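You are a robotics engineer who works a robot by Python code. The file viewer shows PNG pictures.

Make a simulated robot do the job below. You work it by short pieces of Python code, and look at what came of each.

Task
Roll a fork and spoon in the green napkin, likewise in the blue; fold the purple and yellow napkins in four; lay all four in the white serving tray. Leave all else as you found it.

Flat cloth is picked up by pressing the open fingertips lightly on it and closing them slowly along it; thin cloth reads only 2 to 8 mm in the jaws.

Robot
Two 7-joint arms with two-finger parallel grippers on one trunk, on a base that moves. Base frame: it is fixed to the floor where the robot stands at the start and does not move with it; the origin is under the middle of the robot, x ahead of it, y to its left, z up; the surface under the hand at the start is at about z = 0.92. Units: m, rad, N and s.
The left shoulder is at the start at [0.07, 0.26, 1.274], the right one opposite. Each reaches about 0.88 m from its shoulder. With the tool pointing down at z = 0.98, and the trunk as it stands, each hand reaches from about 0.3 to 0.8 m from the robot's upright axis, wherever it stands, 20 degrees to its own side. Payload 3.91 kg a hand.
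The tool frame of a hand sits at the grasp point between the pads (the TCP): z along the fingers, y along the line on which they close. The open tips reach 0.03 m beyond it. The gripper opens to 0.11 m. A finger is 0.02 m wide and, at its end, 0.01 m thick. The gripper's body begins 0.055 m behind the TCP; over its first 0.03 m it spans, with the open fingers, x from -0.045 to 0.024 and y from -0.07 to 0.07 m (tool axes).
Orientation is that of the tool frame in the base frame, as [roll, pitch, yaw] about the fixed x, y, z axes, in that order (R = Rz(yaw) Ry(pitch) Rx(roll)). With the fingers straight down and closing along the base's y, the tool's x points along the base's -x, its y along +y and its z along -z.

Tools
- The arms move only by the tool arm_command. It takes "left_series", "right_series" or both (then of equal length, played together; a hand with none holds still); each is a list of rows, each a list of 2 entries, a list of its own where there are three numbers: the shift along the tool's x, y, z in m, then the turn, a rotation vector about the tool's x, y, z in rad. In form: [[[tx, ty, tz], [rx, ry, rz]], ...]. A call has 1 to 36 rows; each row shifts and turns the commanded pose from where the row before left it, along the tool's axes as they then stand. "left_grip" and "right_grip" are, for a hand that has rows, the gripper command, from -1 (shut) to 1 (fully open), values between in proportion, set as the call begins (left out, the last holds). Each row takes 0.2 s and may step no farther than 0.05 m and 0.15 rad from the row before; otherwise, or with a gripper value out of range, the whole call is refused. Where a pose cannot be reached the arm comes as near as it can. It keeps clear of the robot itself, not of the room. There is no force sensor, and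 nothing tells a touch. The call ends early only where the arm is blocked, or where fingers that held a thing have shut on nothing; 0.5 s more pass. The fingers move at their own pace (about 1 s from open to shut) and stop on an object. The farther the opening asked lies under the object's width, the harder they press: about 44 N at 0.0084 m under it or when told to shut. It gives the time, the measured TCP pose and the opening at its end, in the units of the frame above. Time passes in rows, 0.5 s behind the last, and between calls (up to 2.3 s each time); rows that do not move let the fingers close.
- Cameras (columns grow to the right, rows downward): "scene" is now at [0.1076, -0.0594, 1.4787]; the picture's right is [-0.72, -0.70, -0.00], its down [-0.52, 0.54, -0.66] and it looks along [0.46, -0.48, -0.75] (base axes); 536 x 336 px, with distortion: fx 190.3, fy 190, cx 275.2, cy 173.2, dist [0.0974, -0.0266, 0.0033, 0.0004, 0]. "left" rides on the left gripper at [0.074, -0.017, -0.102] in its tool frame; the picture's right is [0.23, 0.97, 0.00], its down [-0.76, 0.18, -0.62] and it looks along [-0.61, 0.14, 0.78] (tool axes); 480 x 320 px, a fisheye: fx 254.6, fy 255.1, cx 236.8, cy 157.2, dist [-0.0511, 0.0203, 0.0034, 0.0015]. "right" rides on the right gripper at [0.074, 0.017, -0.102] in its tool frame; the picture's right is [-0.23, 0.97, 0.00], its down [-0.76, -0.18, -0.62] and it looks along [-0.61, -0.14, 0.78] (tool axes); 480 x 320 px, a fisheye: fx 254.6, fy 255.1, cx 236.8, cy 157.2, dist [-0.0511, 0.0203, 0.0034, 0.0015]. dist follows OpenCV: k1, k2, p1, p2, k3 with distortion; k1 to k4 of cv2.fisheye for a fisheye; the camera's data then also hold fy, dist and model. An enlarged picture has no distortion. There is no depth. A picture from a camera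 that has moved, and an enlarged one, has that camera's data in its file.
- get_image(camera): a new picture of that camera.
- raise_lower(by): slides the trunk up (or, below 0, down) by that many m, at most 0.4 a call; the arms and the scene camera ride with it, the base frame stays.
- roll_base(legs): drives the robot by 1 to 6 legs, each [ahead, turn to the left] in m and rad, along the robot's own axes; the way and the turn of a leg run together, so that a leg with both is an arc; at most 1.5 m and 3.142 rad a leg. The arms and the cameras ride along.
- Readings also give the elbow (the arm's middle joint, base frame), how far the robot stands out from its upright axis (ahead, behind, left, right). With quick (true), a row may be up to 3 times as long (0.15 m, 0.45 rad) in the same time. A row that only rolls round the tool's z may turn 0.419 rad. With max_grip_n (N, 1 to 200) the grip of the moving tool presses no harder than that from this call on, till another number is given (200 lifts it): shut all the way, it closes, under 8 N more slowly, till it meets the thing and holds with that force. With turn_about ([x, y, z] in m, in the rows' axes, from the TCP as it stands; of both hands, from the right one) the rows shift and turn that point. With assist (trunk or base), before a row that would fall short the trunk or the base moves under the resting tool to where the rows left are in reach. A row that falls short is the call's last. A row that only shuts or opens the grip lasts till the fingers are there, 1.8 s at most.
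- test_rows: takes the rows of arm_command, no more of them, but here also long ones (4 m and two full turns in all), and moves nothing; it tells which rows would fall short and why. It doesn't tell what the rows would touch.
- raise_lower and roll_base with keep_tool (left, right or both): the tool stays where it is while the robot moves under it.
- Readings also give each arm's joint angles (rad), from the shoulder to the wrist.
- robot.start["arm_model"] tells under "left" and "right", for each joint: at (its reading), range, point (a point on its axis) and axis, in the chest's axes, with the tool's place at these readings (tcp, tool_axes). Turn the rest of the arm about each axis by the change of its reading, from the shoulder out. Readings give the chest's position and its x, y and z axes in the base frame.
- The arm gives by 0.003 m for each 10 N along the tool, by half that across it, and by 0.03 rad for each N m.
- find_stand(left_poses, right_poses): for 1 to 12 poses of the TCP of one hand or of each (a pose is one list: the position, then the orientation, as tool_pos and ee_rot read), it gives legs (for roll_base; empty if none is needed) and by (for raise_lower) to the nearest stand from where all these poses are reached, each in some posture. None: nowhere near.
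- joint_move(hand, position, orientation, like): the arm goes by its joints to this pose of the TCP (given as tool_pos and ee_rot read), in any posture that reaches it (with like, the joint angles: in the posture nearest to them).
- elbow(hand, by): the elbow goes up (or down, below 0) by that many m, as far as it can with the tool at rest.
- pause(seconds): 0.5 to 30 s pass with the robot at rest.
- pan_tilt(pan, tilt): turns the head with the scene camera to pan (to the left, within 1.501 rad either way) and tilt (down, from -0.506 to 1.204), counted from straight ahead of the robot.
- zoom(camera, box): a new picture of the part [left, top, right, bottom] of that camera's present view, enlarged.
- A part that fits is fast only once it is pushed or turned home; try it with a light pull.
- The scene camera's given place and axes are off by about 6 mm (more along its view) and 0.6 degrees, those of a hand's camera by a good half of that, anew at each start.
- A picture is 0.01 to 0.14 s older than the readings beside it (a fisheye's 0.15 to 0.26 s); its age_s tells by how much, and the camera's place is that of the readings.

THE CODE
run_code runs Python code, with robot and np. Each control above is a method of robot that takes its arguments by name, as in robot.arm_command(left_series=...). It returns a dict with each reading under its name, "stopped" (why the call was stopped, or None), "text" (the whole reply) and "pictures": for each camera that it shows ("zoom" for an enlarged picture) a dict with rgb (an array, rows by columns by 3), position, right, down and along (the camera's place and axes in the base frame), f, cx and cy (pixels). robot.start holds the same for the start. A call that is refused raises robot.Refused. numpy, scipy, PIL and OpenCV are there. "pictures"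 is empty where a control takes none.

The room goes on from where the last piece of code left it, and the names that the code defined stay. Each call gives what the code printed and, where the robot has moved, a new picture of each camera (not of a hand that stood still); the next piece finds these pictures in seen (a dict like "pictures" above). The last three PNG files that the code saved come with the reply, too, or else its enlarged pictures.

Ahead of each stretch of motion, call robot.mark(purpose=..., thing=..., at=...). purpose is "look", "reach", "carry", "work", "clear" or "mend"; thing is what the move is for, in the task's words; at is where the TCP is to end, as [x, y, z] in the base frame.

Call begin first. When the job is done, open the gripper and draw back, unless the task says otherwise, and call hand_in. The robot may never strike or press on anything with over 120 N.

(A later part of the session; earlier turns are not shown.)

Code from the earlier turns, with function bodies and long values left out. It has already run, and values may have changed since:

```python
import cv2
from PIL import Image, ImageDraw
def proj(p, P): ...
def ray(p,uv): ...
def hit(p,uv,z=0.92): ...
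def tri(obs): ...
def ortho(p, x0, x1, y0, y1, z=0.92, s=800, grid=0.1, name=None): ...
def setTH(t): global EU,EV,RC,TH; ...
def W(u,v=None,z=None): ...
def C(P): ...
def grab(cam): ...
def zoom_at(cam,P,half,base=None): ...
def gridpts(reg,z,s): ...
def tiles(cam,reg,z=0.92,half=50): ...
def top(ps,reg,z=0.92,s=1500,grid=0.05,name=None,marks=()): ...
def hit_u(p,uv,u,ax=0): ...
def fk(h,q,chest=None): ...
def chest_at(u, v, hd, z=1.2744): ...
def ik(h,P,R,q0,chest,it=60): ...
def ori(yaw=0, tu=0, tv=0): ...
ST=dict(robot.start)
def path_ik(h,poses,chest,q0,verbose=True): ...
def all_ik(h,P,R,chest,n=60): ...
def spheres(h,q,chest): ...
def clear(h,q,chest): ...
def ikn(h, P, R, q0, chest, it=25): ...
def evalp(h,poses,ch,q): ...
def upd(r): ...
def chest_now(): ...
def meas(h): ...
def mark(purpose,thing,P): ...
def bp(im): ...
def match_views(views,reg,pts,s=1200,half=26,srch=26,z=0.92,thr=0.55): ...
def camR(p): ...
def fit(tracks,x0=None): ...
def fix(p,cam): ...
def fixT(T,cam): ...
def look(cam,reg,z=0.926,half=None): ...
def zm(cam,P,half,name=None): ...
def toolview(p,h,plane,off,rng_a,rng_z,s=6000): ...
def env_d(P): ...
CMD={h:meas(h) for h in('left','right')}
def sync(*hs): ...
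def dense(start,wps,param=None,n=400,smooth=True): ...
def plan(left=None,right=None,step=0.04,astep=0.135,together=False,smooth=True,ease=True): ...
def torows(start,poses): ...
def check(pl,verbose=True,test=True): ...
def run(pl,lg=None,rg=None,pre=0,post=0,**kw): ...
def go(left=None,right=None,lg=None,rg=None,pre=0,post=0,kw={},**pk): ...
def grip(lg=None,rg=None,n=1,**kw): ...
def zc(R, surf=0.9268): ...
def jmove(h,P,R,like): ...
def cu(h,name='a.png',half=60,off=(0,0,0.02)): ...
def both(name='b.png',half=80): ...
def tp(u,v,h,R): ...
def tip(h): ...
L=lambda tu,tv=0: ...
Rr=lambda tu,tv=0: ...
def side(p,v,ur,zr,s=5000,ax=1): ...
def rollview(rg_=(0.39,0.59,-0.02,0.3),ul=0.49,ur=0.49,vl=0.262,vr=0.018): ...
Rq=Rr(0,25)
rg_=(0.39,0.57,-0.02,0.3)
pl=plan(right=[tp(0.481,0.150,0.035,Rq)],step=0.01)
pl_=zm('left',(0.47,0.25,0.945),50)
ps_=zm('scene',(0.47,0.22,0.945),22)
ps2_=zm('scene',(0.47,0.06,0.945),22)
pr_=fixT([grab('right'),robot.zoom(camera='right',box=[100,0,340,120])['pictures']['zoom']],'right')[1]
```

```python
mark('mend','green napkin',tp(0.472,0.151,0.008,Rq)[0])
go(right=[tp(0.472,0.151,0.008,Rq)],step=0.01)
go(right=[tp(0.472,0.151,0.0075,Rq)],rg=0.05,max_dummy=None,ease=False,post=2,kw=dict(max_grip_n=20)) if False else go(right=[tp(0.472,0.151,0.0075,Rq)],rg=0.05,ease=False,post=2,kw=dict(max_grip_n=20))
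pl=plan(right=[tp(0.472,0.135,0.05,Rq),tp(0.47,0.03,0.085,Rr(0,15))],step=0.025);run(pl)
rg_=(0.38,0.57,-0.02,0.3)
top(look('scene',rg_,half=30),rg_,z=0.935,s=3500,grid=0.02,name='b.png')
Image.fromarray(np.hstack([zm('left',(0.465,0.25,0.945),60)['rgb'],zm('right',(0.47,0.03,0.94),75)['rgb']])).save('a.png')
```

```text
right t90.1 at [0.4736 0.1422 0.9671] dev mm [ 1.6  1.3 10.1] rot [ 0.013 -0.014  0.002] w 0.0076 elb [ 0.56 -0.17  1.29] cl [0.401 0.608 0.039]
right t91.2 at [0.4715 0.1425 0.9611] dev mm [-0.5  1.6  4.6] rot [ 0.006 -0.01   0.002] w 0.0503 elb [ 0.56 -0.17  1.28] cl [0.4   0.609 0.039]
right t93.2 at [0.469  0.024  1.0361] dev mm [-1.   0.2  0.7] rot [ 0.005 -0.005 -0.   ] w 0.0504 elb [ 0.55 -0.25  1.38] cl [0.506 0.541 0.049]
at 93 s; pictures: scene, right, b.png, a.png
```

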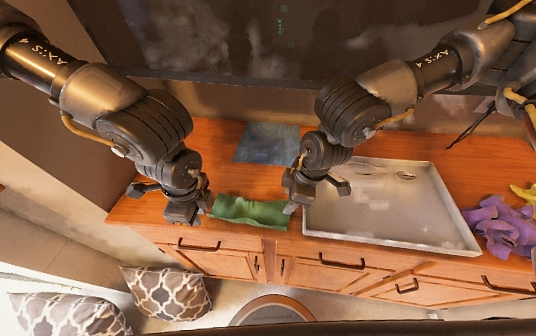

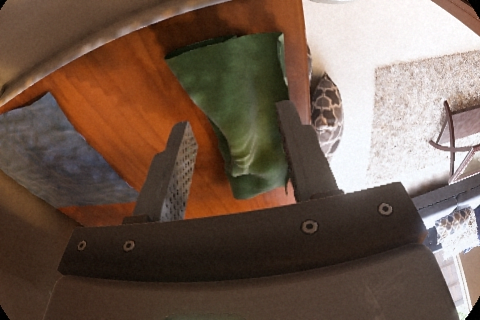

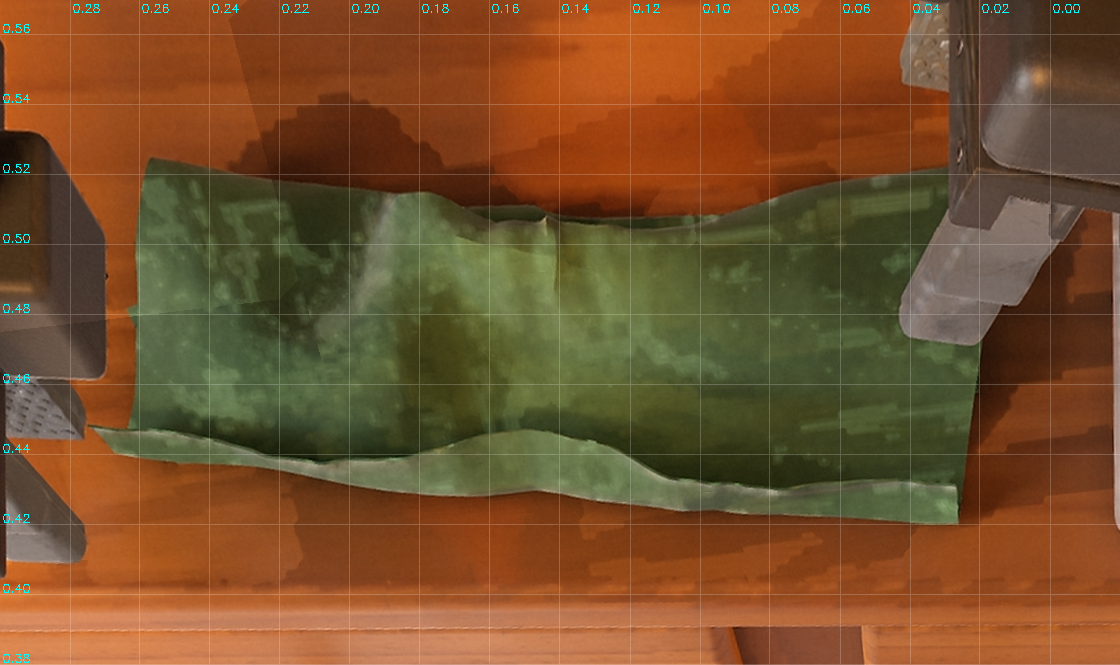

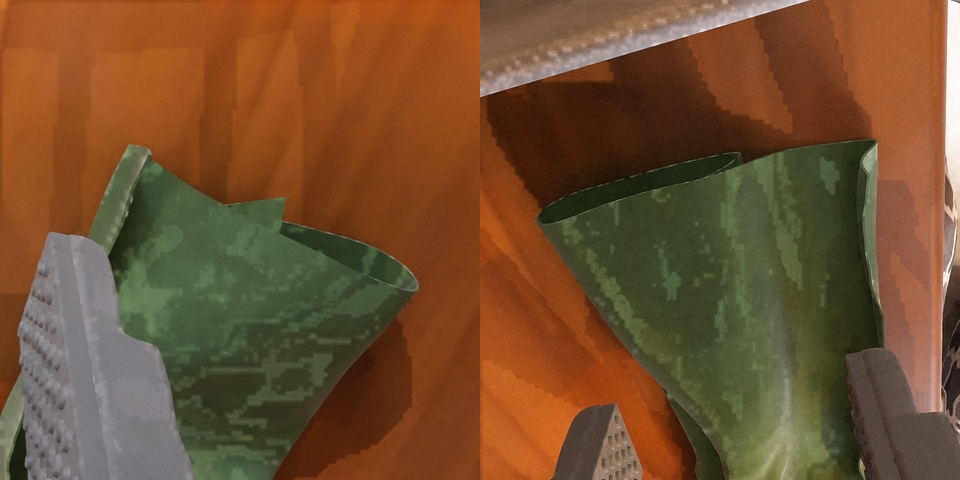

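```python
def heights(Ts,reg,z0=0.922,z1=0.975,dz=0.001,s=1500,win=9):
    zs=np.arange(z0,z1,dz);vol=[]
    for z in zs:
        ims=[];
        for T in Ts:
            im=top(T,reg,z=z,s=s,grid=0).astype(np.float32);g=np.log(im.sum(2)+20)
            ims.append((cv2.GaussianBlur(g,(0,0),0.8),im/(im.sum(2,keepdims=True)+10)))
        sc=[]
        for i in range(len(ims)):
            for j in range(i+1,len(ims)):
                a,b=ims[i][0],ims[j][0];f=lambda x:cv2.GaussianBlur(x,(0,0),win/2)
                ma,mb=f(a),f(b);n=(f(a*b)-ma*mb)/np.sqrt((f(a*a)-ma*ma+2e-4)*(f(b*b)-mb*mb+2e-4))
                sc.append(n-3*np.clip(f(np.abs(ims[i][1]-ims[j][1]).sum(2))-0.12,0,1))
        vol.append(np.max(sc,0))
    vol=np.array(vol);vol=np.array([cv2.GaussianBlur(v,(0,0),3) for v in vol])
    return zs[vol.argmax(0)],vol.max(0)
def showh(Hm,Sc,reg,s=1500,z0=0.922,z1=0.975,k=2,thr=0.25):
    im=cv2.applyColorMap(np.uint8(np.clip((Hm-z0)/(z1-z0),0,1)*255),cv2.COLORMAP_TURBO)[...,::-1].copy();im[Sc<thr]=0
    im=cv2.resize(im,None,fx=k,fy=k,interpolation=cv2.INTER_NEAREST);u0,u1,v0,v1=reg
    for x in np.arange(np.ceil(u0/.02)*.02,u1,.02): cv2.putText(im,'%.2f'%x,(2,int((u1-x)*s*k)+4),0,0.4,(255,255,255),1)
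    for y in np.arange(np.ceil(v0/.02)*.02,v1,.02): cv2.putText(im,'%.2f'%y,(int((v1-y)*s*k)-14,12),0,0.4,(255,255,255),1)
    return im
rg_=(0.40,0.55,0.0,0.29)
Ta=[look('scene',rg_,half=35)[1:],look('right',rg_,half=70)[1:],look('left',rg_,half=70)[1:]]
Hm,Sc=heights(Ta,rg_)
Image.fromarray(np.vstack([showh(Hm,Sc,rg_)[:,:870],top(Ta[1],rg_,z=0.935,s=3000,grid=0.02)[:,:870],top(Ta[2],rg_,z=0.935,s=3000,grid=0.02)[:,:870]])).save('a.png')
for v in (0.24,0.22,0.2,0.18,0.16,0.12,0.08,0.04):
    j=int((rg_[3]-v)*1500);print(v,[int((Hm[int((rg_[1]-u)*1500),j]-0.924)*1000) for u in np.arange(0.44,0.525,0.008)])
```

```text
0.24 [26, -2, -2, 17, 23, 22, 19, 25, 50, 41, 20]
0.22 [19, 18, 8, 12, 23, 24, 21, 19, 7, 34, 26]
0.2 [18, 22, 26, 31, 15, 21, 13, 23, 12, 40, 9]
0.18 [21, 25, 25, 24, 24, 15, 44, 41, 25, 16, 14]
0.16 [22, 38, 8, 39, 22, 25, 30, 21, 8, 49, 30]
0.12 [15, 15, 3, 13, 43, 44, 35, 8, 4, 15, 6]
0.08 [11, 38, 26, 13, 50, 34, 34, 2, 38, 28, 14]
0.04 [16, 13, 9, 46, 50, 18, 50, 35, 30, 34, 14]
at 93 s; pictures: a.png
```

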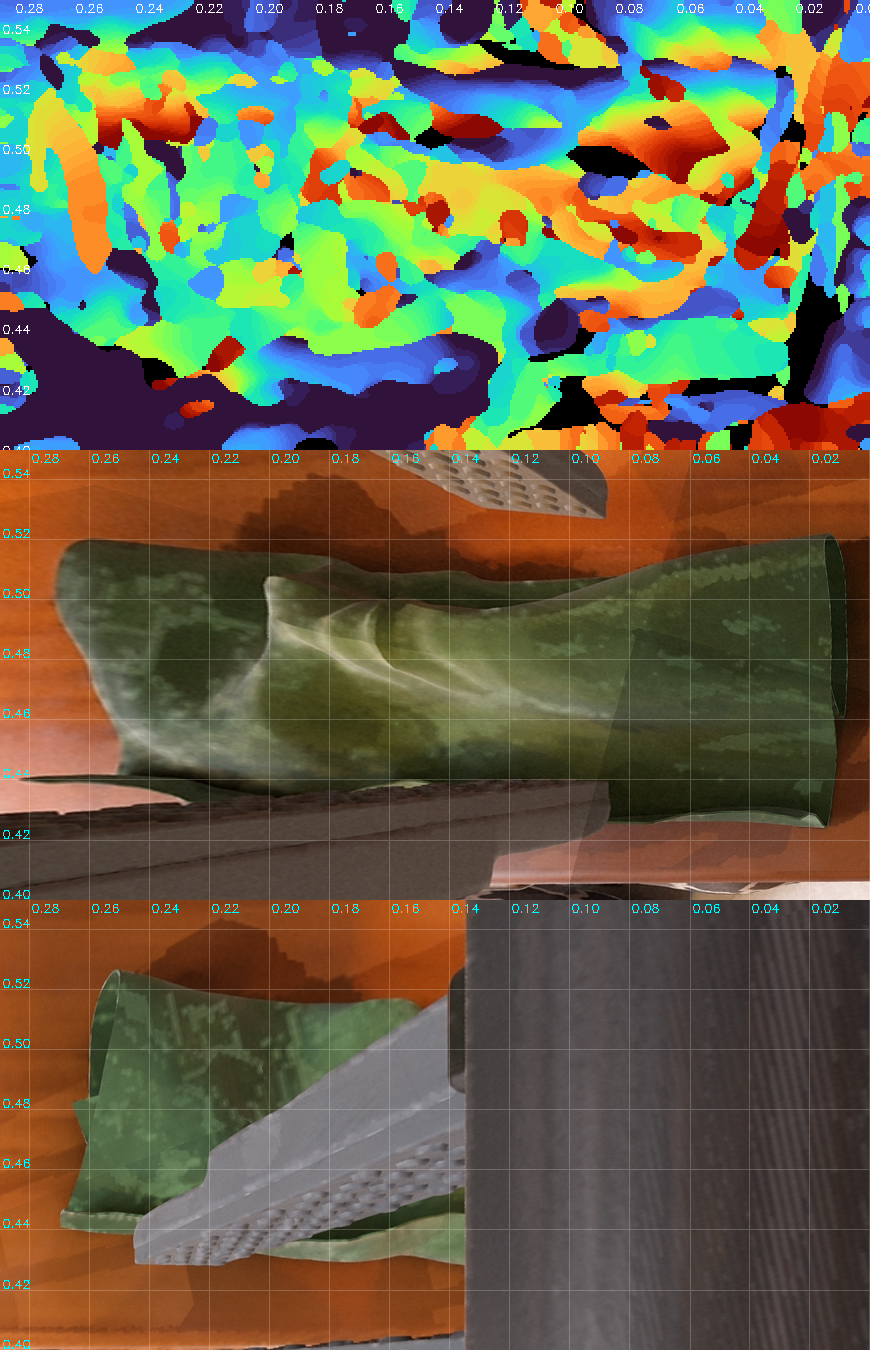

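```python
pl=plan(left=[tp(0.436,0.250,0.045,L(0)),tp(0.440,0.249,0.004,L(0))],right=[tp(0.428,0.042,0.045,Rr(0)),tp(0.426,0.043,0.002,Rr(0))],step=0.02,together=True);check(pl)
mark('mend','green napkin',pl['left'][-1][0]);run(pl,lg=0.024,rg=0.024)
both('a.png',90)
```

```text
left 7 rows; err 0.000 margin 0.11 clear L/R/TV/back [0.028 1.05  0.156 0.398] [3 0 6 6] q [ 1.8   0.34 -2.16  2.23 -1.04 -0.12  1.63] elb [0.44 0.45 1.34]
right 7 rows; err 0.000 margin 0.24 clear L/R/TV/back [0.455 0.557 0.049 0.291] [6 0 0 0] q [ 1.79 -0.06 -2.06  2.15 -1.03 -0.08  2.28] elb [ 0.54 -0.12  1.34]
test: every row is in reach
left t95.5 at [0.44   0.2491 0.9546] dev mm [ 0.   0.1 -0.6] rot [ 0.002 -0.002 -0.002] w 0.0238 elb [0.44 0.44 1.35] cl [0.035 1.061 0.155]
right t95.5 at [0.4261 0.0442 0.9539] dev mm [0.1 1.2 0.7] rot [-0.002 -0.004  0.001] w 0.0233 elb [ 0.55 -0.12  1.33] cl [0.453 0.627 0.053]
at 95 s; pictures: scene, right, left, a.png
```

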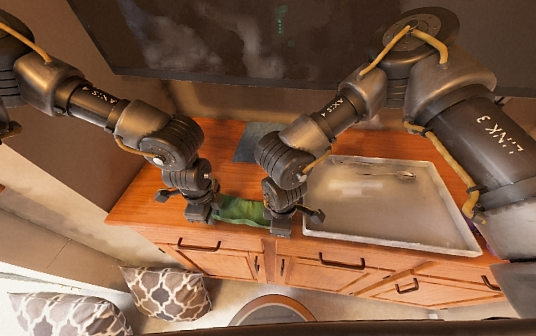

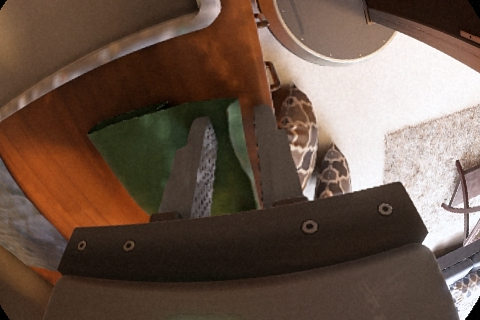

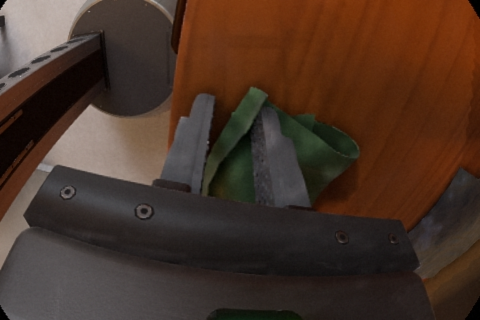

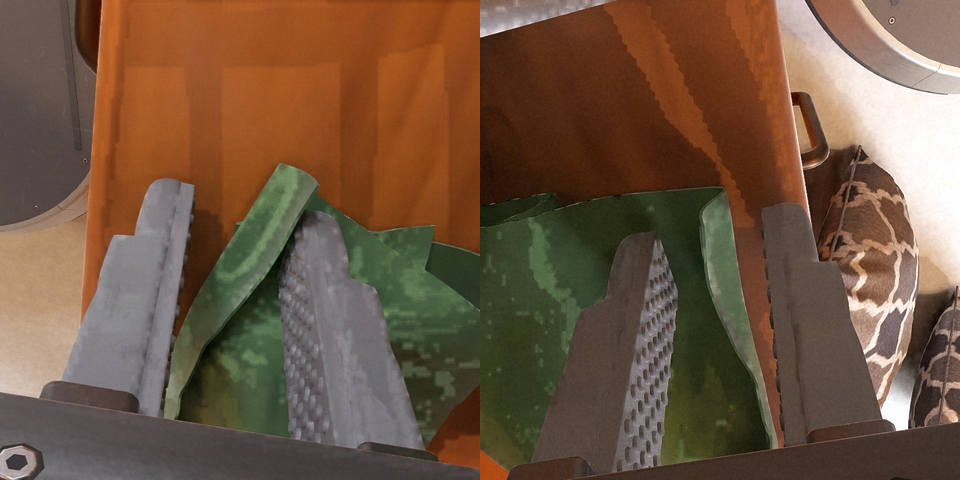

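```python
grip(lg=0,rg=0,max_grip_n=7)
both('a.png',90)
assert ST['left_width']>0.0005 and ST['right_width']>0.0004
pl=plan(left=[tp(0.445,0.248,0.035,L(0)),tp(0.49,0.246,0.068,L(0)),tp(0.55,0.245,0.066,L(2)),tp(0.595,0.245,0.04,L(6)),tp(0.615,0.245,0.016,L(4))],
        right=[tp(0.432,0.043,0.035,Rr(0)),tp(0.485,0.043,0.072,Rr(0)),tp(0.55,0.043,0.068,Rr(2)),tp(0.598,0.043,0.04,Rr(6)),tp(0.620,0.043,0.016,Rr(4))],step=0.016,astep=0.08,together=True);check(pl)
run(pl)
rg_=(0.40,0.66,-0.02,0.3)
top(look('scene',rg_,half=35),rg_,z=0.935,s=3000,grid=0.02,name='b.png');both('c.png',160)
```

```text
left t97.1 at [0.44   0.2489 0.9546] dev mm [ 0.  -0.1 -0.6] rot [-0.    -0.002 -0.002] w 0.0016 elb [0.45 0.44 1.35] cl [0.035 1.061 0.155]
right t97.1 at [0.4264 0.0444 0.9537] dev mm [0.4 1.4 0.5] rot [ 0.003 -0.004  0.001] w 0.0018 elb [ 0.55 -0.12  1.33] cl [0.454 0.626 0.053]
left 17 rows; err 0.000 margin 0.27 clear L/R/TV/back [0.027 1.056 0.04  0.238] [ 3 16 16 16] q [ 1.78  0.23 -2.13  1.59 -1.03  0.13  1.19] elb [0.46 0.41 1.34]
right 17 rows; err 0.000 margin 0.34 clear L/R/TV/back [0.456 0.613 0.037 0.233] [ 0 10 16 16] q [ 1.8   0.06 -2.13  1.59 -1.03  0.15  1.68] elb [ 0.55 -0.16  1.34]
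test: every row is in reach
left t101.0 at [0.613  0.2445 0.9671] dev mm [-0.3 -0.5 -0. ] rot [ 0.002 -0.004 -0.003] w 0.0016 elb [0.46 0.4  1.35] cl [0.077 1.055 0.044]
right t101.0 at [0.6178 0.0438 0.9683] dev mm [-0.6  0.8  1.2] rot [ 0.004 -0.007  0.003] w 0.0018 elb [ 0.55 -0.16  1.34] cl [0.456 0.615 0.039]
at 101 s; pictures: scene, right, left, a.png, b.png, c.png
```

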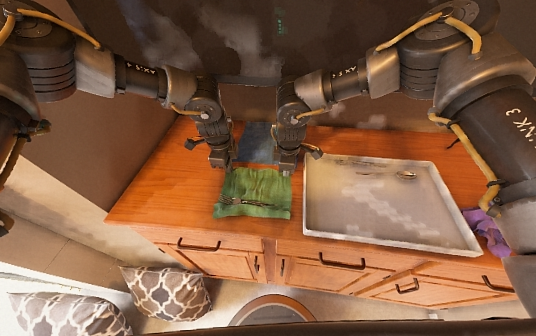

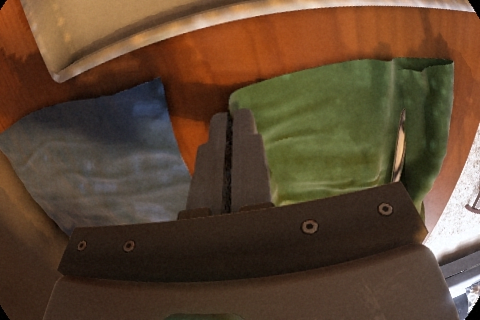

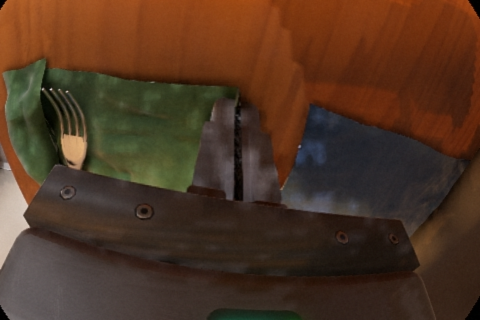

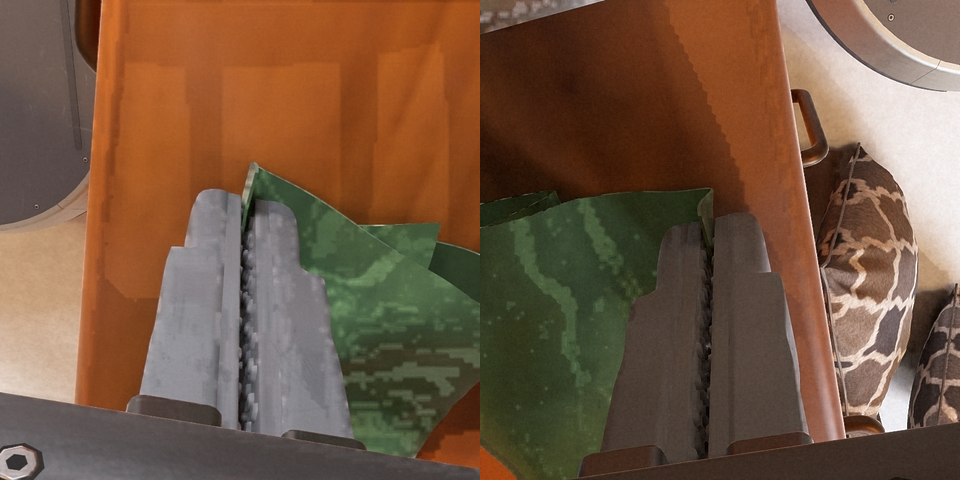

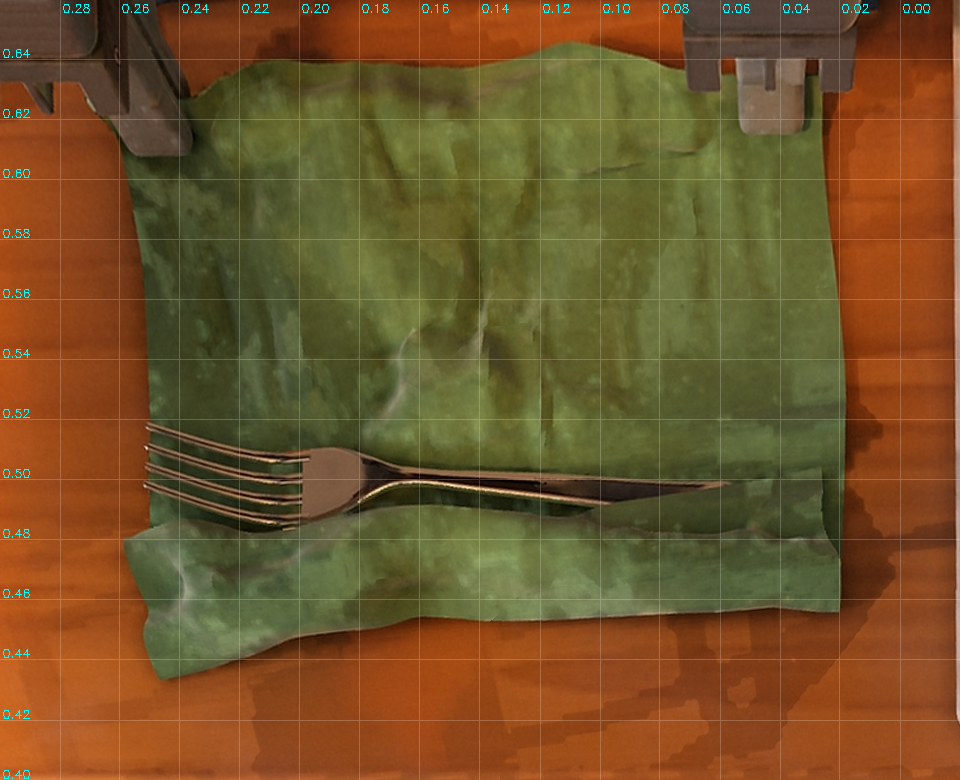

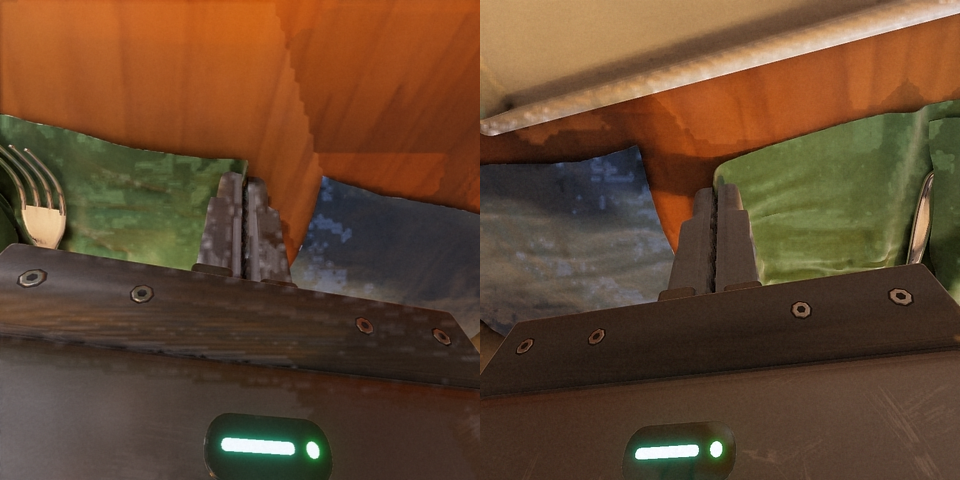

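```python
Image.fromarray(np.hstack([zm('left',(0.465,0.225,0.94),50)['rgb'],zm('right',(0.475,0.045,0.935),45)['rgb']])).save('a.png')
Image.fromarray(np.hstack([zm('scene',(0.47,0.21,0.94),20)['rgb'],zm('scene',(0.475,0.07,0.935),20)['rgb']])).save('b.png')
```

```text
at 101 s; pictures: a.png, b.png
```

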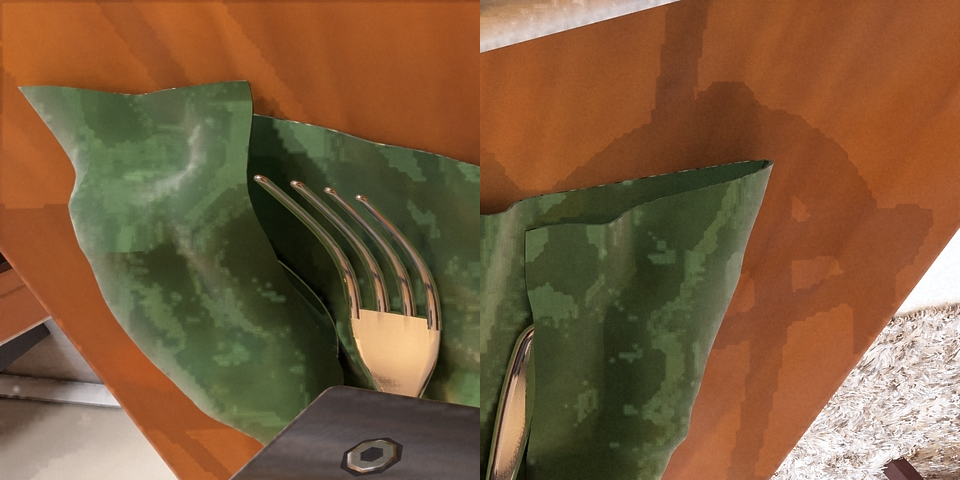

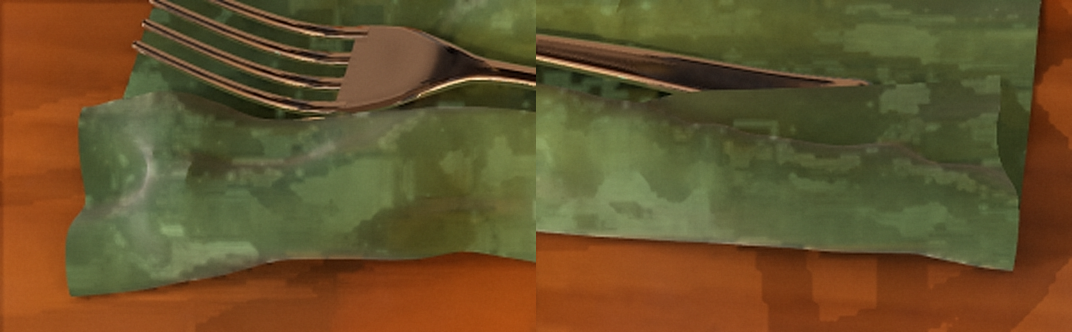

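```python
mark('mend','green napkin',tp(0.622,0.245,0.004,L(2))[0])
go(left=[tp(0.620,0.245,0.004,L(2))],right=[tp(0.624,0.043,0.003,Rr(2))],step=0.008,together=True,ease=False)
pl=plan(left=[tp(0.622,0.245,0.012,L(3)),tp(0.61,0.246,0.04,L(6)),tp(0.49,0.251,0.05,L(0)),tp(0.463,0.251,0.032,L(0)),tp(0.463,0.251,0.008,L(0))],
        right=[tp(0.626,0.043,0.012,Rr(3)),tp(0.61,0.042,0.04,Rr(6)),tp(0.50,0.036,0.04,Rr(0)),tp(0.480,0.035,0.025,Rr(0)),tp(0.480,0.035,0.0035,Rr(0))],step=0.025,together=True);check(pl)
run(pl,lg=0.022,rg=0.024,pre=2,max_grip_n=20)
both('a.png',90);top(look('scene',rg_,half=35),rg_,z=0.935,s=3000,grid=0.02,name='b.png')
```

```text
left t102.0 at [0.6195 0.2451 0.955 ] dev mm [ 0.3  0.1 -0.2] rot [-0.002 -0.004 -0.003] w 0.0016 elb [0.47 0.4  1.33] cl [0.08  1.055 0.03 ]
right t102.0 at [0.623  0.0449 0.9554] dev mm [-0.2  1.9  1.2] rot [ 0.    -0.007  0.005] w 0.0018 elb [ 0.56 -0.16  1.33] cl [0.454 0.617 0.027]
left 10 rows; err 0.000 margin 0.35 clear L/R/TV/back [0.023 1.055 0.032 0.23 ] [7 0 0 0] q [ 1.81  0.36 -2.13  2.15 -1.05 -0.06  1.56] elb [0.44 0.45 1.34]
right 10 rows; err 0.000 margin 0.39 clear L/R/TV/back [0.456 0.61  0.029 0.226] [0 3 0 0] q [ 1.79  0.04 -2.08  2.03 -1.03 -0.01  2.08] elb [ 0.55 -0.15  1.34]
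test: every row is in reach
left t105.3 at [0.463  0.2511 0.9592] dev mm [0.  0.1 0. ] rot [ 0.002 -0.002 -0.   ] w 0.0217 elb [0.44 0.45 1.34] cl [0.025 1.063 0.158]
right t105.3 at [0.4799 0.0362 0.9554] dev mm [-0.1  1.2  0.7] rot [-0.002  0.     0.001] w 0.0238 elb [ 0.56 -0.16  1.33] cl [0.462 0.618 0.046]
at 105 s; pictures: scene, right, left, a.png, b.png
```

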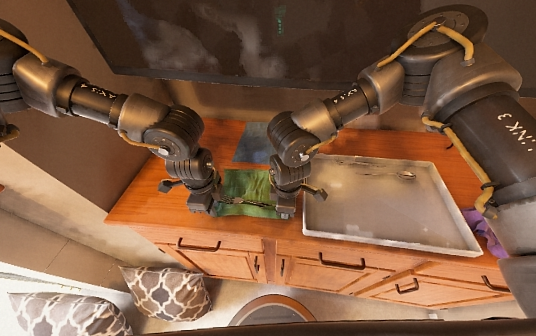

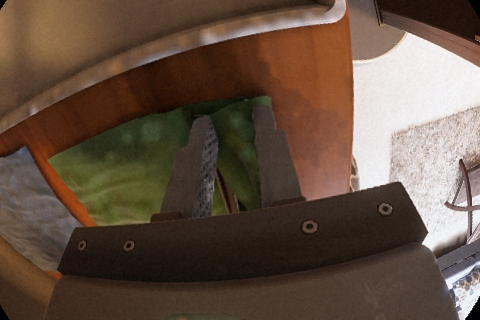

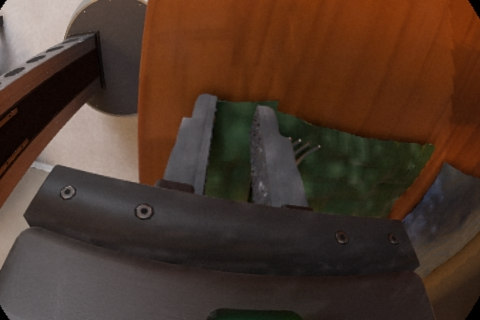

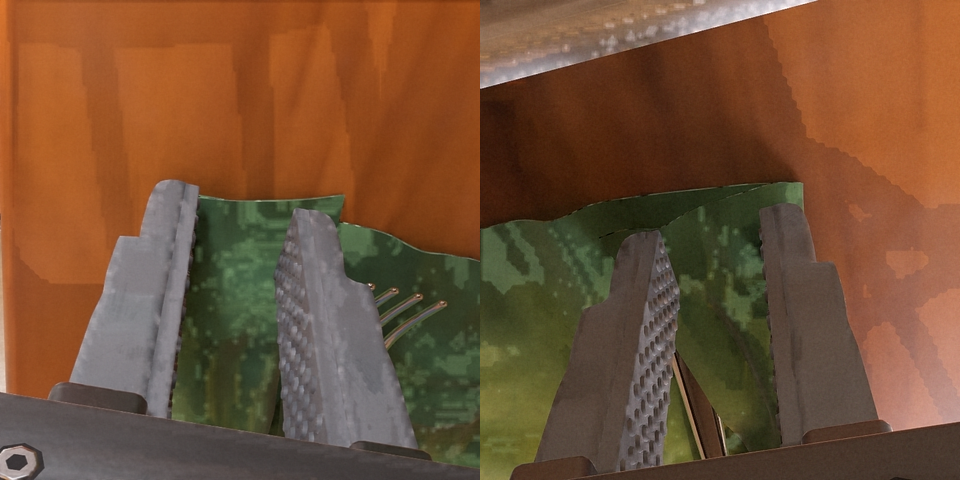

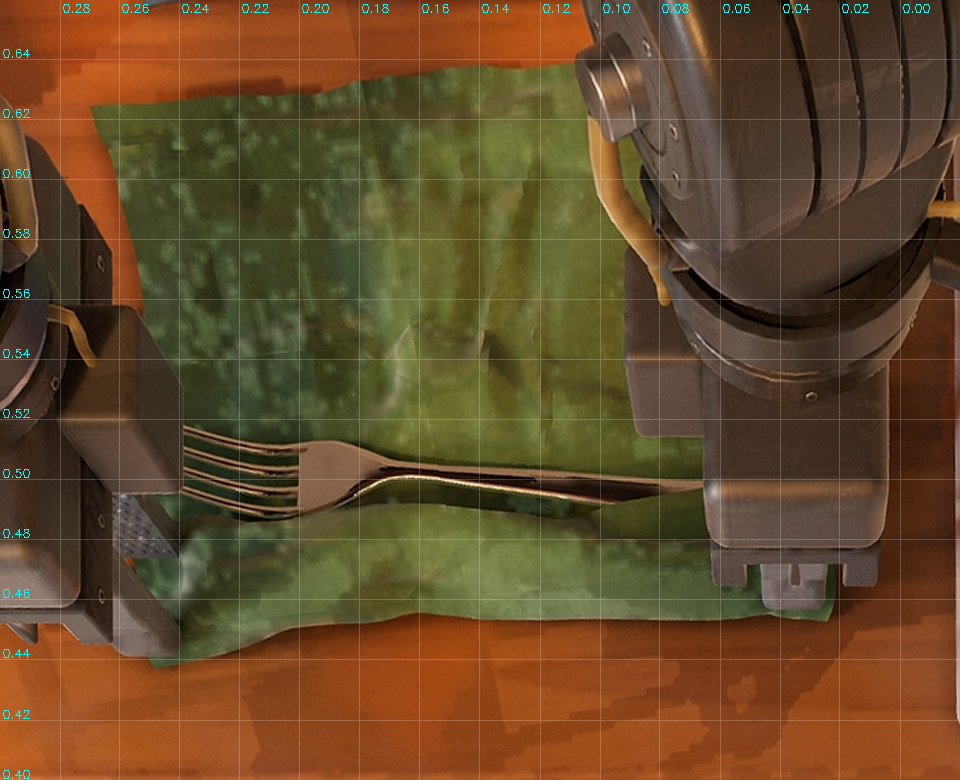

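```python
go(left=[tp(0.463,0.250,0.0045,L(0))],right=[tp(0.480,0.035,0.002,Rr(0))],step=0.01,ease=False)
grip(lg=0,rg=0,max_grip_n=7)
both('a.png',70)
```

```text
left t105.8 at [0.4635 0.2501 0.9559] dev mm [0.5 0.1 0.2] rot [ 0.002 -0.002 -0.   ] w 0.0217 elb [0.44 0.45 1.34] cl [0.026 1.062 0.156]
right t105.8 at [0.4803 0.0363 0.9542] dev mm [0.3 1.3 1. ] rot [-0.002  0.     0.001] w 0.0238 elb [ 0.56 -0.16  1.33] cl [0.462 0.618 0.045]
left t108.0 at [0.4632 0.25   0.956 ] dev mm [0.2 0.  0.3] rot [ 0.003 -0.002 -0.002] w 0.0019 elb [0.44 0.45 1.34] cl [0.028 1.062 0.156]
right t108.0 at [0.4801 0.0361 0.9541] dev mm [0.1 1.1 0.9] rot [ 0.    -0.006  0.001] w 0.0016 elb [ 0.55 -0.16  1.33] cl [0.463 0.618 0.045]
at 108 s; pictures: scene, right, left, a.png
```

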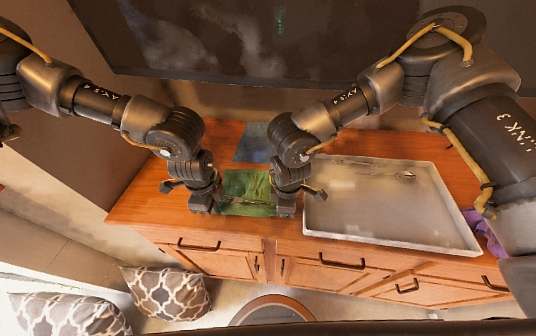

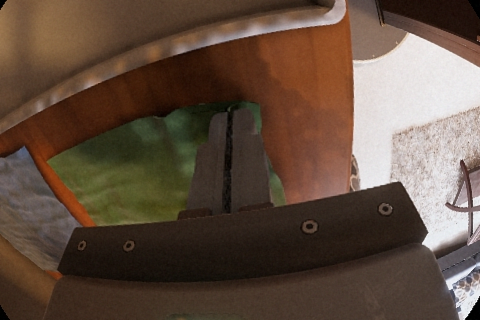

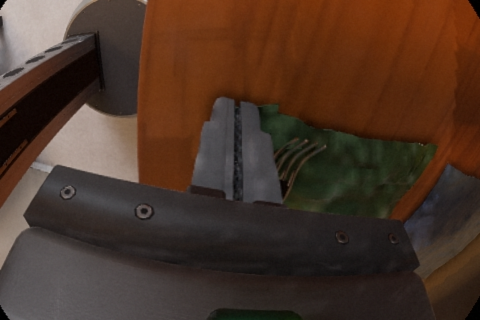

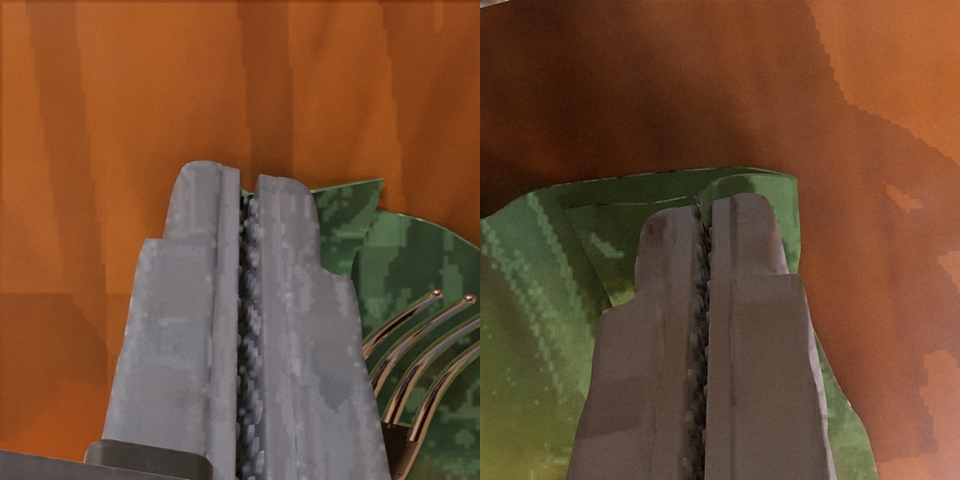

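```python
pl=plan(left=[tp(0.456,0.250,0.024,L(3)),tp(0.435,0.250,0.028,L(8)),tp(0.415,0.250,0.016,L(10))],right=[tp(0.474,0.035,0.022,Rr(3)),tp(0.450,0.035,0.026,Rr(8)),tp(0.430,0.035,0.012,Rr(10))],step=0.01,together=True);check(pl,test=False)
run(pl)
both('a.png',110);rg_=(0.38,0.66,-0.02,0.3);top(look('scene',rg_,half=35),rg_,z=0.935,s=3000,grid=0.02,name='b.png')
```

```text
left 9 rows; err 0.000 margin 0.05 clear L/R/TV/back [0.024 1.056 0.151 0.384] [2 8 8 0] q [ 1.84  0.29 -2.19  2.46 -1.07 -0.4   1.89] elb [0.45 0.43 1.35]
right 9 rows; err 0.000 margin 0.25 clear L/R/TV/back [0.454 0.618 0.046 0.288] [8 0 0 0] q [ 1.85 -0.15 -2.09  2.26 -1.1  -0.22  2.48] elb [ 0.53 -0.08  1.36]
left t110.3 at [0.4111 0.2495 0.9671] dev mm [ 0.2 -0.5  0.3] rot [ 0.002 -0.     0.002] w 0.0019 elb [0.45 0.43 1.35] cl [0.044 1.055 0.151]
right t110.3 at [0.426  0.0363 0.964 ] dev mm [0.2 1.3 1.2] rot [ 0.003 -0.003  0.001] w 0.002 elb [ 0.53 -0.09  1.35] cl [0.454 0.628 0.067]
at 110 s; pictures: scene, right, left, a.png, b.png
```

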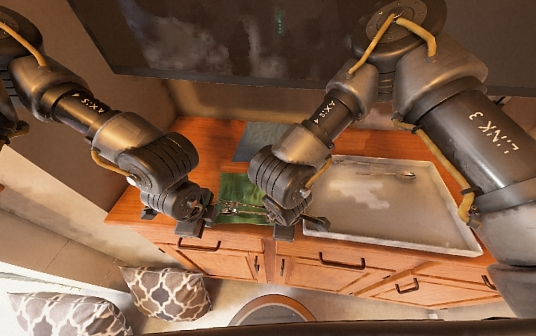

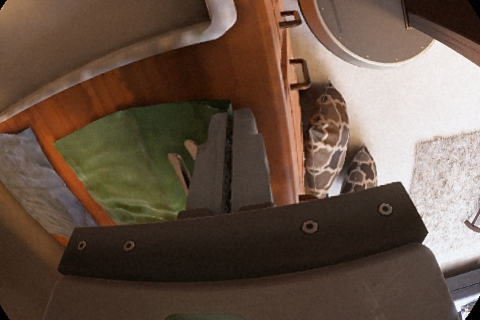

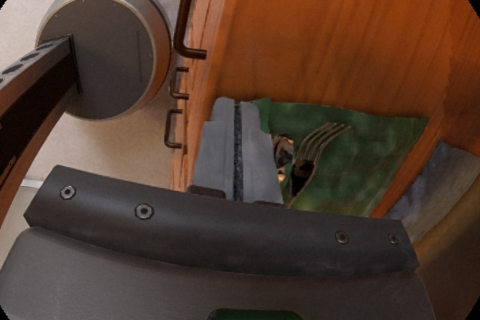

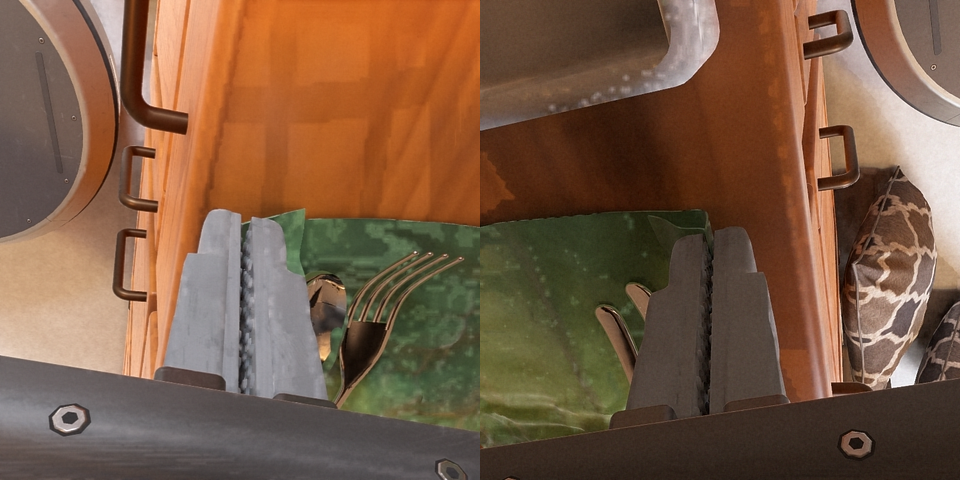

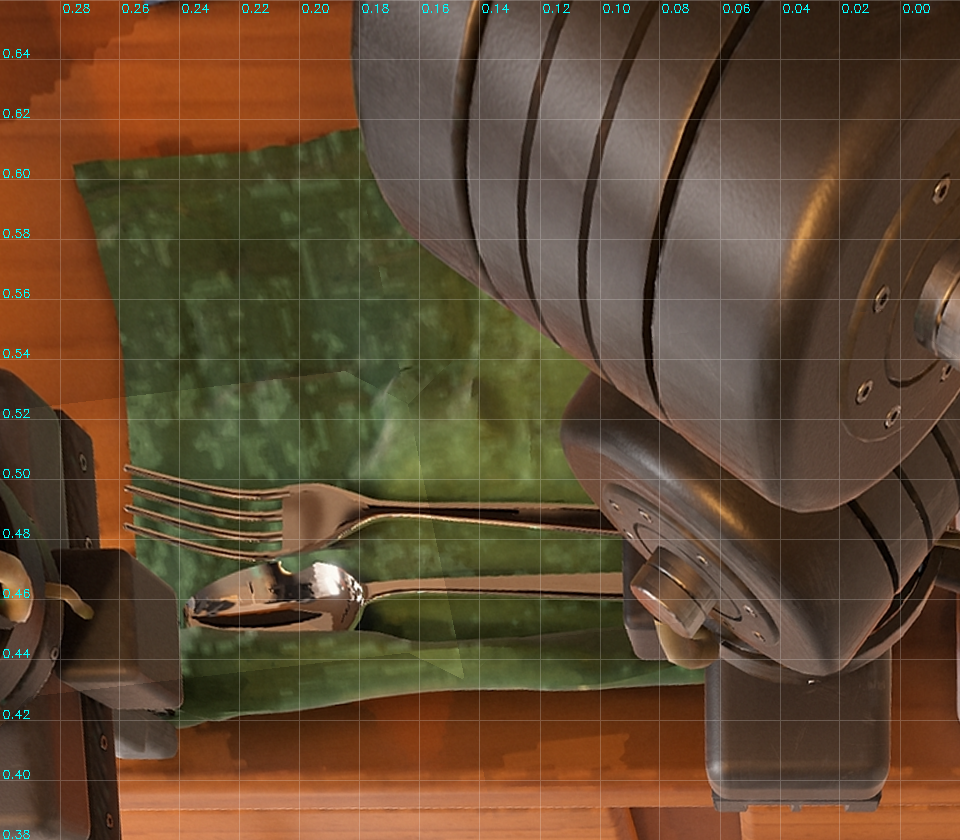

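```python
go(left=[tp(0.413,0.250,0.010,L(10))],right=[tp(0.428,0.035,0.007,Rr(10))],step=0.01,ease=False)
pl=plan(left=[tp(0.408,0.250,0.02,L(9)),tp(0.41,0.245,0.05,L(6)),tp(0.475,0.16,0.055,L(0)),tp(0.486,0.150,0.032,L(0))],
        right=[tp(0.423,0.035,0.018,Rr(9)),tp(0.425,0.028,0.05,Rr(6)),tp(0.44,-0.06,0.075,Rr(0)),tp(0.44,-0.075,0.08,Rr(0))],step=0.025,together=True);check(pl)
mark('mend','fork',pl['left'][-1][0]);run(pl,lg=0.018,rg=0.018,pre=2,max_grip_n=20)
rg_=(0.38,0.66,-0.02,0.3);top(look('scene',rg_,half=35),rg_,z=0.935,s=3000,grid=0.02,name='b.png')
r2=(0.40,0.54,0.03,0.28);top(look('left',r2,half=70),r2,z=0.935,s=4000,grid=0.01,name='a.png')
```

```text
left t111.0 at [0.4098 0.2499 0.9603] dev mm [ 0.9 -0.1 -0.5] rot [ 0.002 -0.     0.002] w 0.0019 elb [0.45 0.43 1.34] cl [0.044 1.056 0.149]
right t111.0 at [0.4239 0.0363 0.9585] dev mm [0.1 1.3 0.7] rot [ 0.003 -0.003  0.001] w 0.002 elb [ 0.53 -0.09  1.34] cl [0.453 0.628 0.067]
left 9 rows; err 0.000 margin 0.03 clear L/R/TV/back [0.043 0.962 0.132 0.36 ] [1 8 8 8] q [ 1.87  0.08 -2.08  2.   -1.01  0.08  1.71] elb [0.47 0.35 1.37]
right 9 rows; err 0.000 margin 0.05 clear L/R/TV/back [0.456 0.541 0.063 0.305] [0 8 5 5] q [ 2.03  0.28 -2.09  2.47 -0.99  0.    2.22] elb [ 0.53 -0.25  1.43]
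test: every row is in reach
left t114.2 at [0.4866 0.1497 0.983 ] dev mm [ 0.6 -0.3 -0.2] rot [ 0.003  0.    -0.   ] w 0.0179 elb [0.47 0.35 1.37] cl [0.124 0.961 0.132]
right t114.2 at [ 0.4402 -0.0741  1.0314] dev mm [0.2 0.9 0.2] rot [ 0.002 -0.004  0.003] w 0.018 elb [ 0.54 -0.26  1.4 ] cl [0.573 0.532 0.058]
at 114 s; pictures: scene, right, left, b.png, a.png
```

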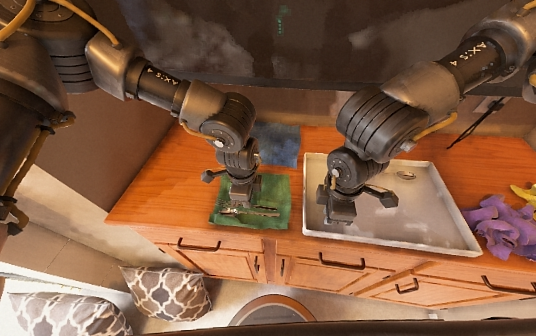

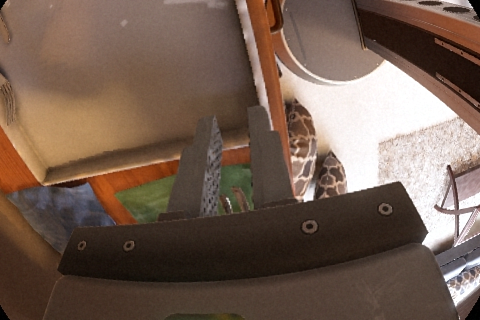

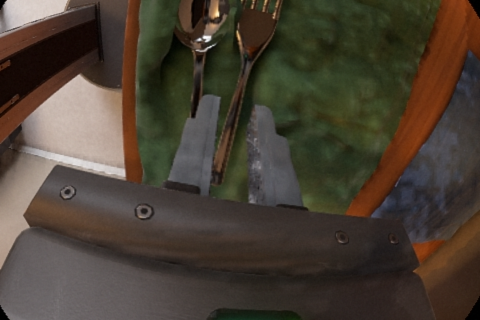

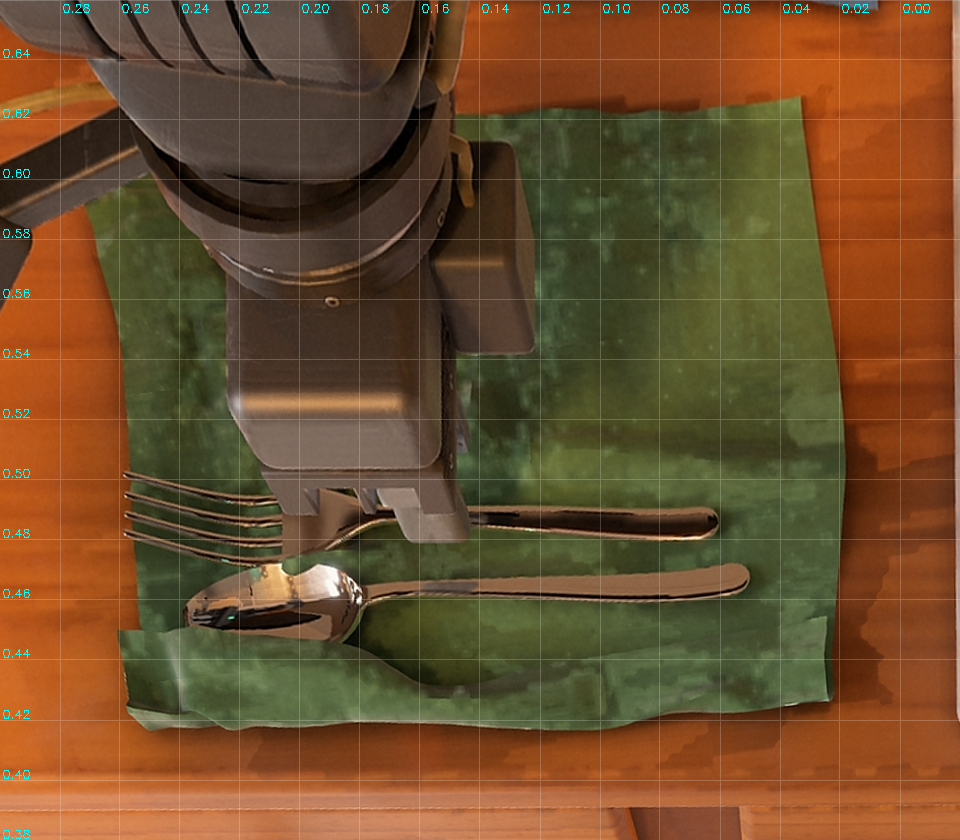

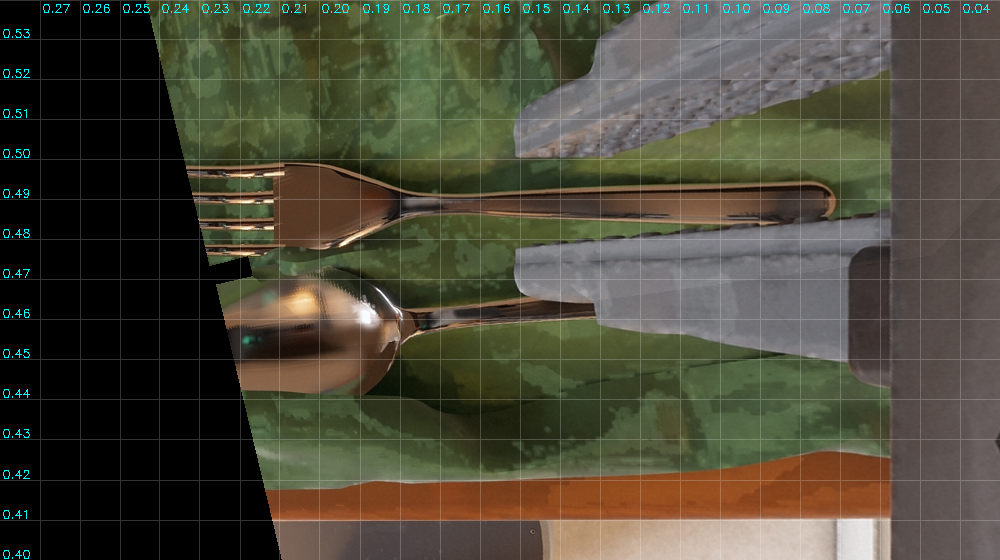

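```python
go(left=[tp(0.4888,0.142,0.018,L(0)),tp(0.4888,0.142,0.0016,L(0))],lg=0.017,step=0.012)
cu('left','a.png',70)
grip(lg=0,max_grip_n=7)
cu('left','b.png',70)
assert ST['left_width']>0.004
go(left=[tp(0.4888,0.142,0.045,L(0))],step=0.016)
zm('scene',(0.48,0.15,0.96),50,'c.png')
```

```text
left t115.6 at [0.4892 0.1415 0.9526] dev mm [ 0.4 -0.5 -0.2] rot [ 0.003  0.    -0.   ] w 0.0169 elb [0.48 0.34 1.34] cl [0.136 0.953 0.124]
left t116.6 at [0.4896 0.1415 0.9524] dev mm [ 0.8 -0.5 -0.4] rot [ 0.003  0.    -0.   ] w 0.0079 elb [0.48 0.34 1.34] cl [0.136 0.953 0.124]
left t117.8 at [0.4893 0.1413 0.9964] dev mm [ 0.5 -0.7  0.2] rot [ 0.002  0.    -0.   ] w 0.0078 elb [0.47 0.35 1.37] cl [0.129 0.953 0.133]
at 118 s; pictures: scene, left, a.png, b.png, c.png
```

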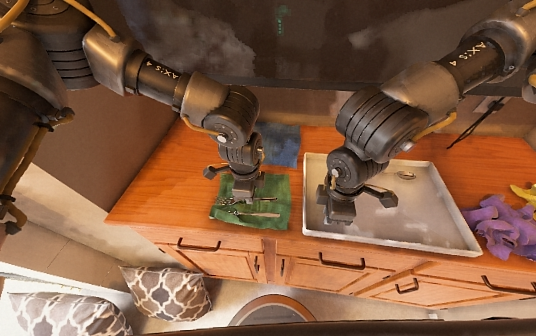

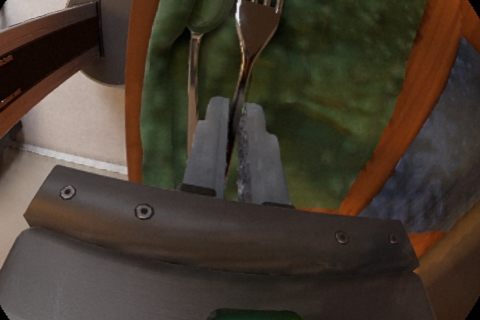

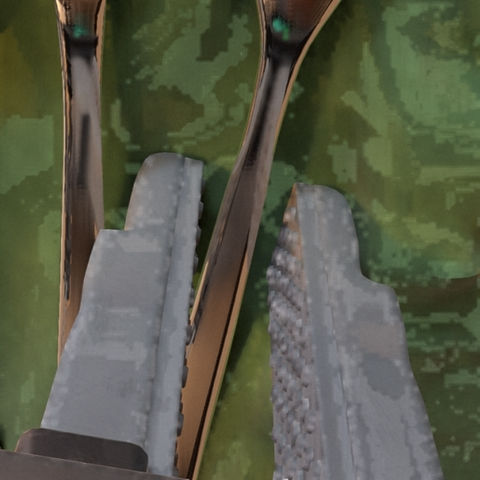

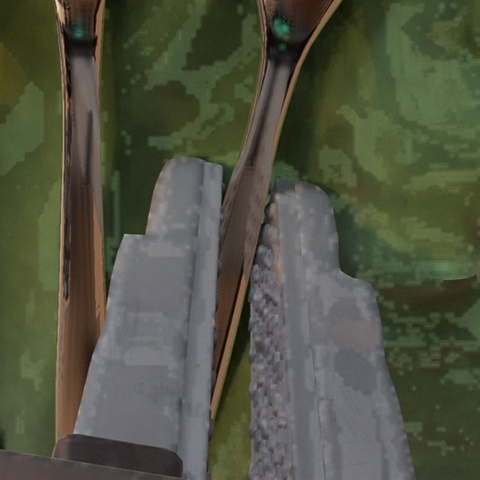

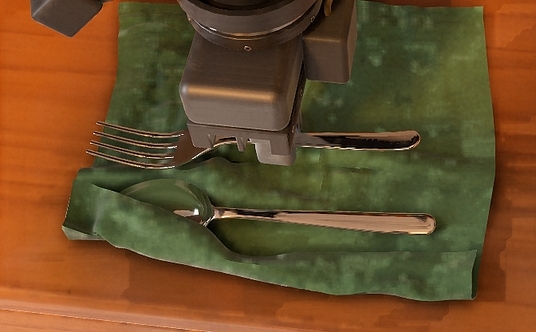

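```python
P0=CMD['left'][0]
pl={'left':[(P0,ori(270-a)) for a in (12,34,57,80,103,126,147,160)]}
run(pl)
Rk=ori(100.5,0,6)
pl=plan(left=[tp(0.475,0.151,0.028,Rk),tp(0.4738,0.151,0.0145,Rk)],step=0.012);check(pl,test=False);run(pl)
zm('scene',(0.47,0.14,0.94),48,'a.png');r2=(0.40,0.54,0.02,0.27);top(look('left',r2,half=70),r2,z=0.937,s=4000,grid=0.01,name='b.png')
```

```text
left t120.0 at [0.4894 0.1417 0.9966] dev mm [ 0.6 -0.3  0.4] rot [0.003 0.003 0.   ] w 0.0077 elb [0.45 0.32 1.42] cl [0.161 0.918 0.135]
left 5 rows; err 0.000 margin 0.36 clear L/R/TV/back [0.156 0.909 0.128 0.366] [0 3 4 0] q [ 1.87 -0.03 -2.14  2.   -1.03  0.08 -1.17] elb [0.47 0.31 1.37]
left t121.3 at [0.4741 0.1484 0.9659] dev mm [ 0.3 -0.1  0.3] rot [-0.002  0.001 -0.003] w 0.0078 elb [0.47 0.29 1.4 ] cl [0.185 0.909 0.135]
at 121 s; pictures: scene, left, a.png, b.png
```

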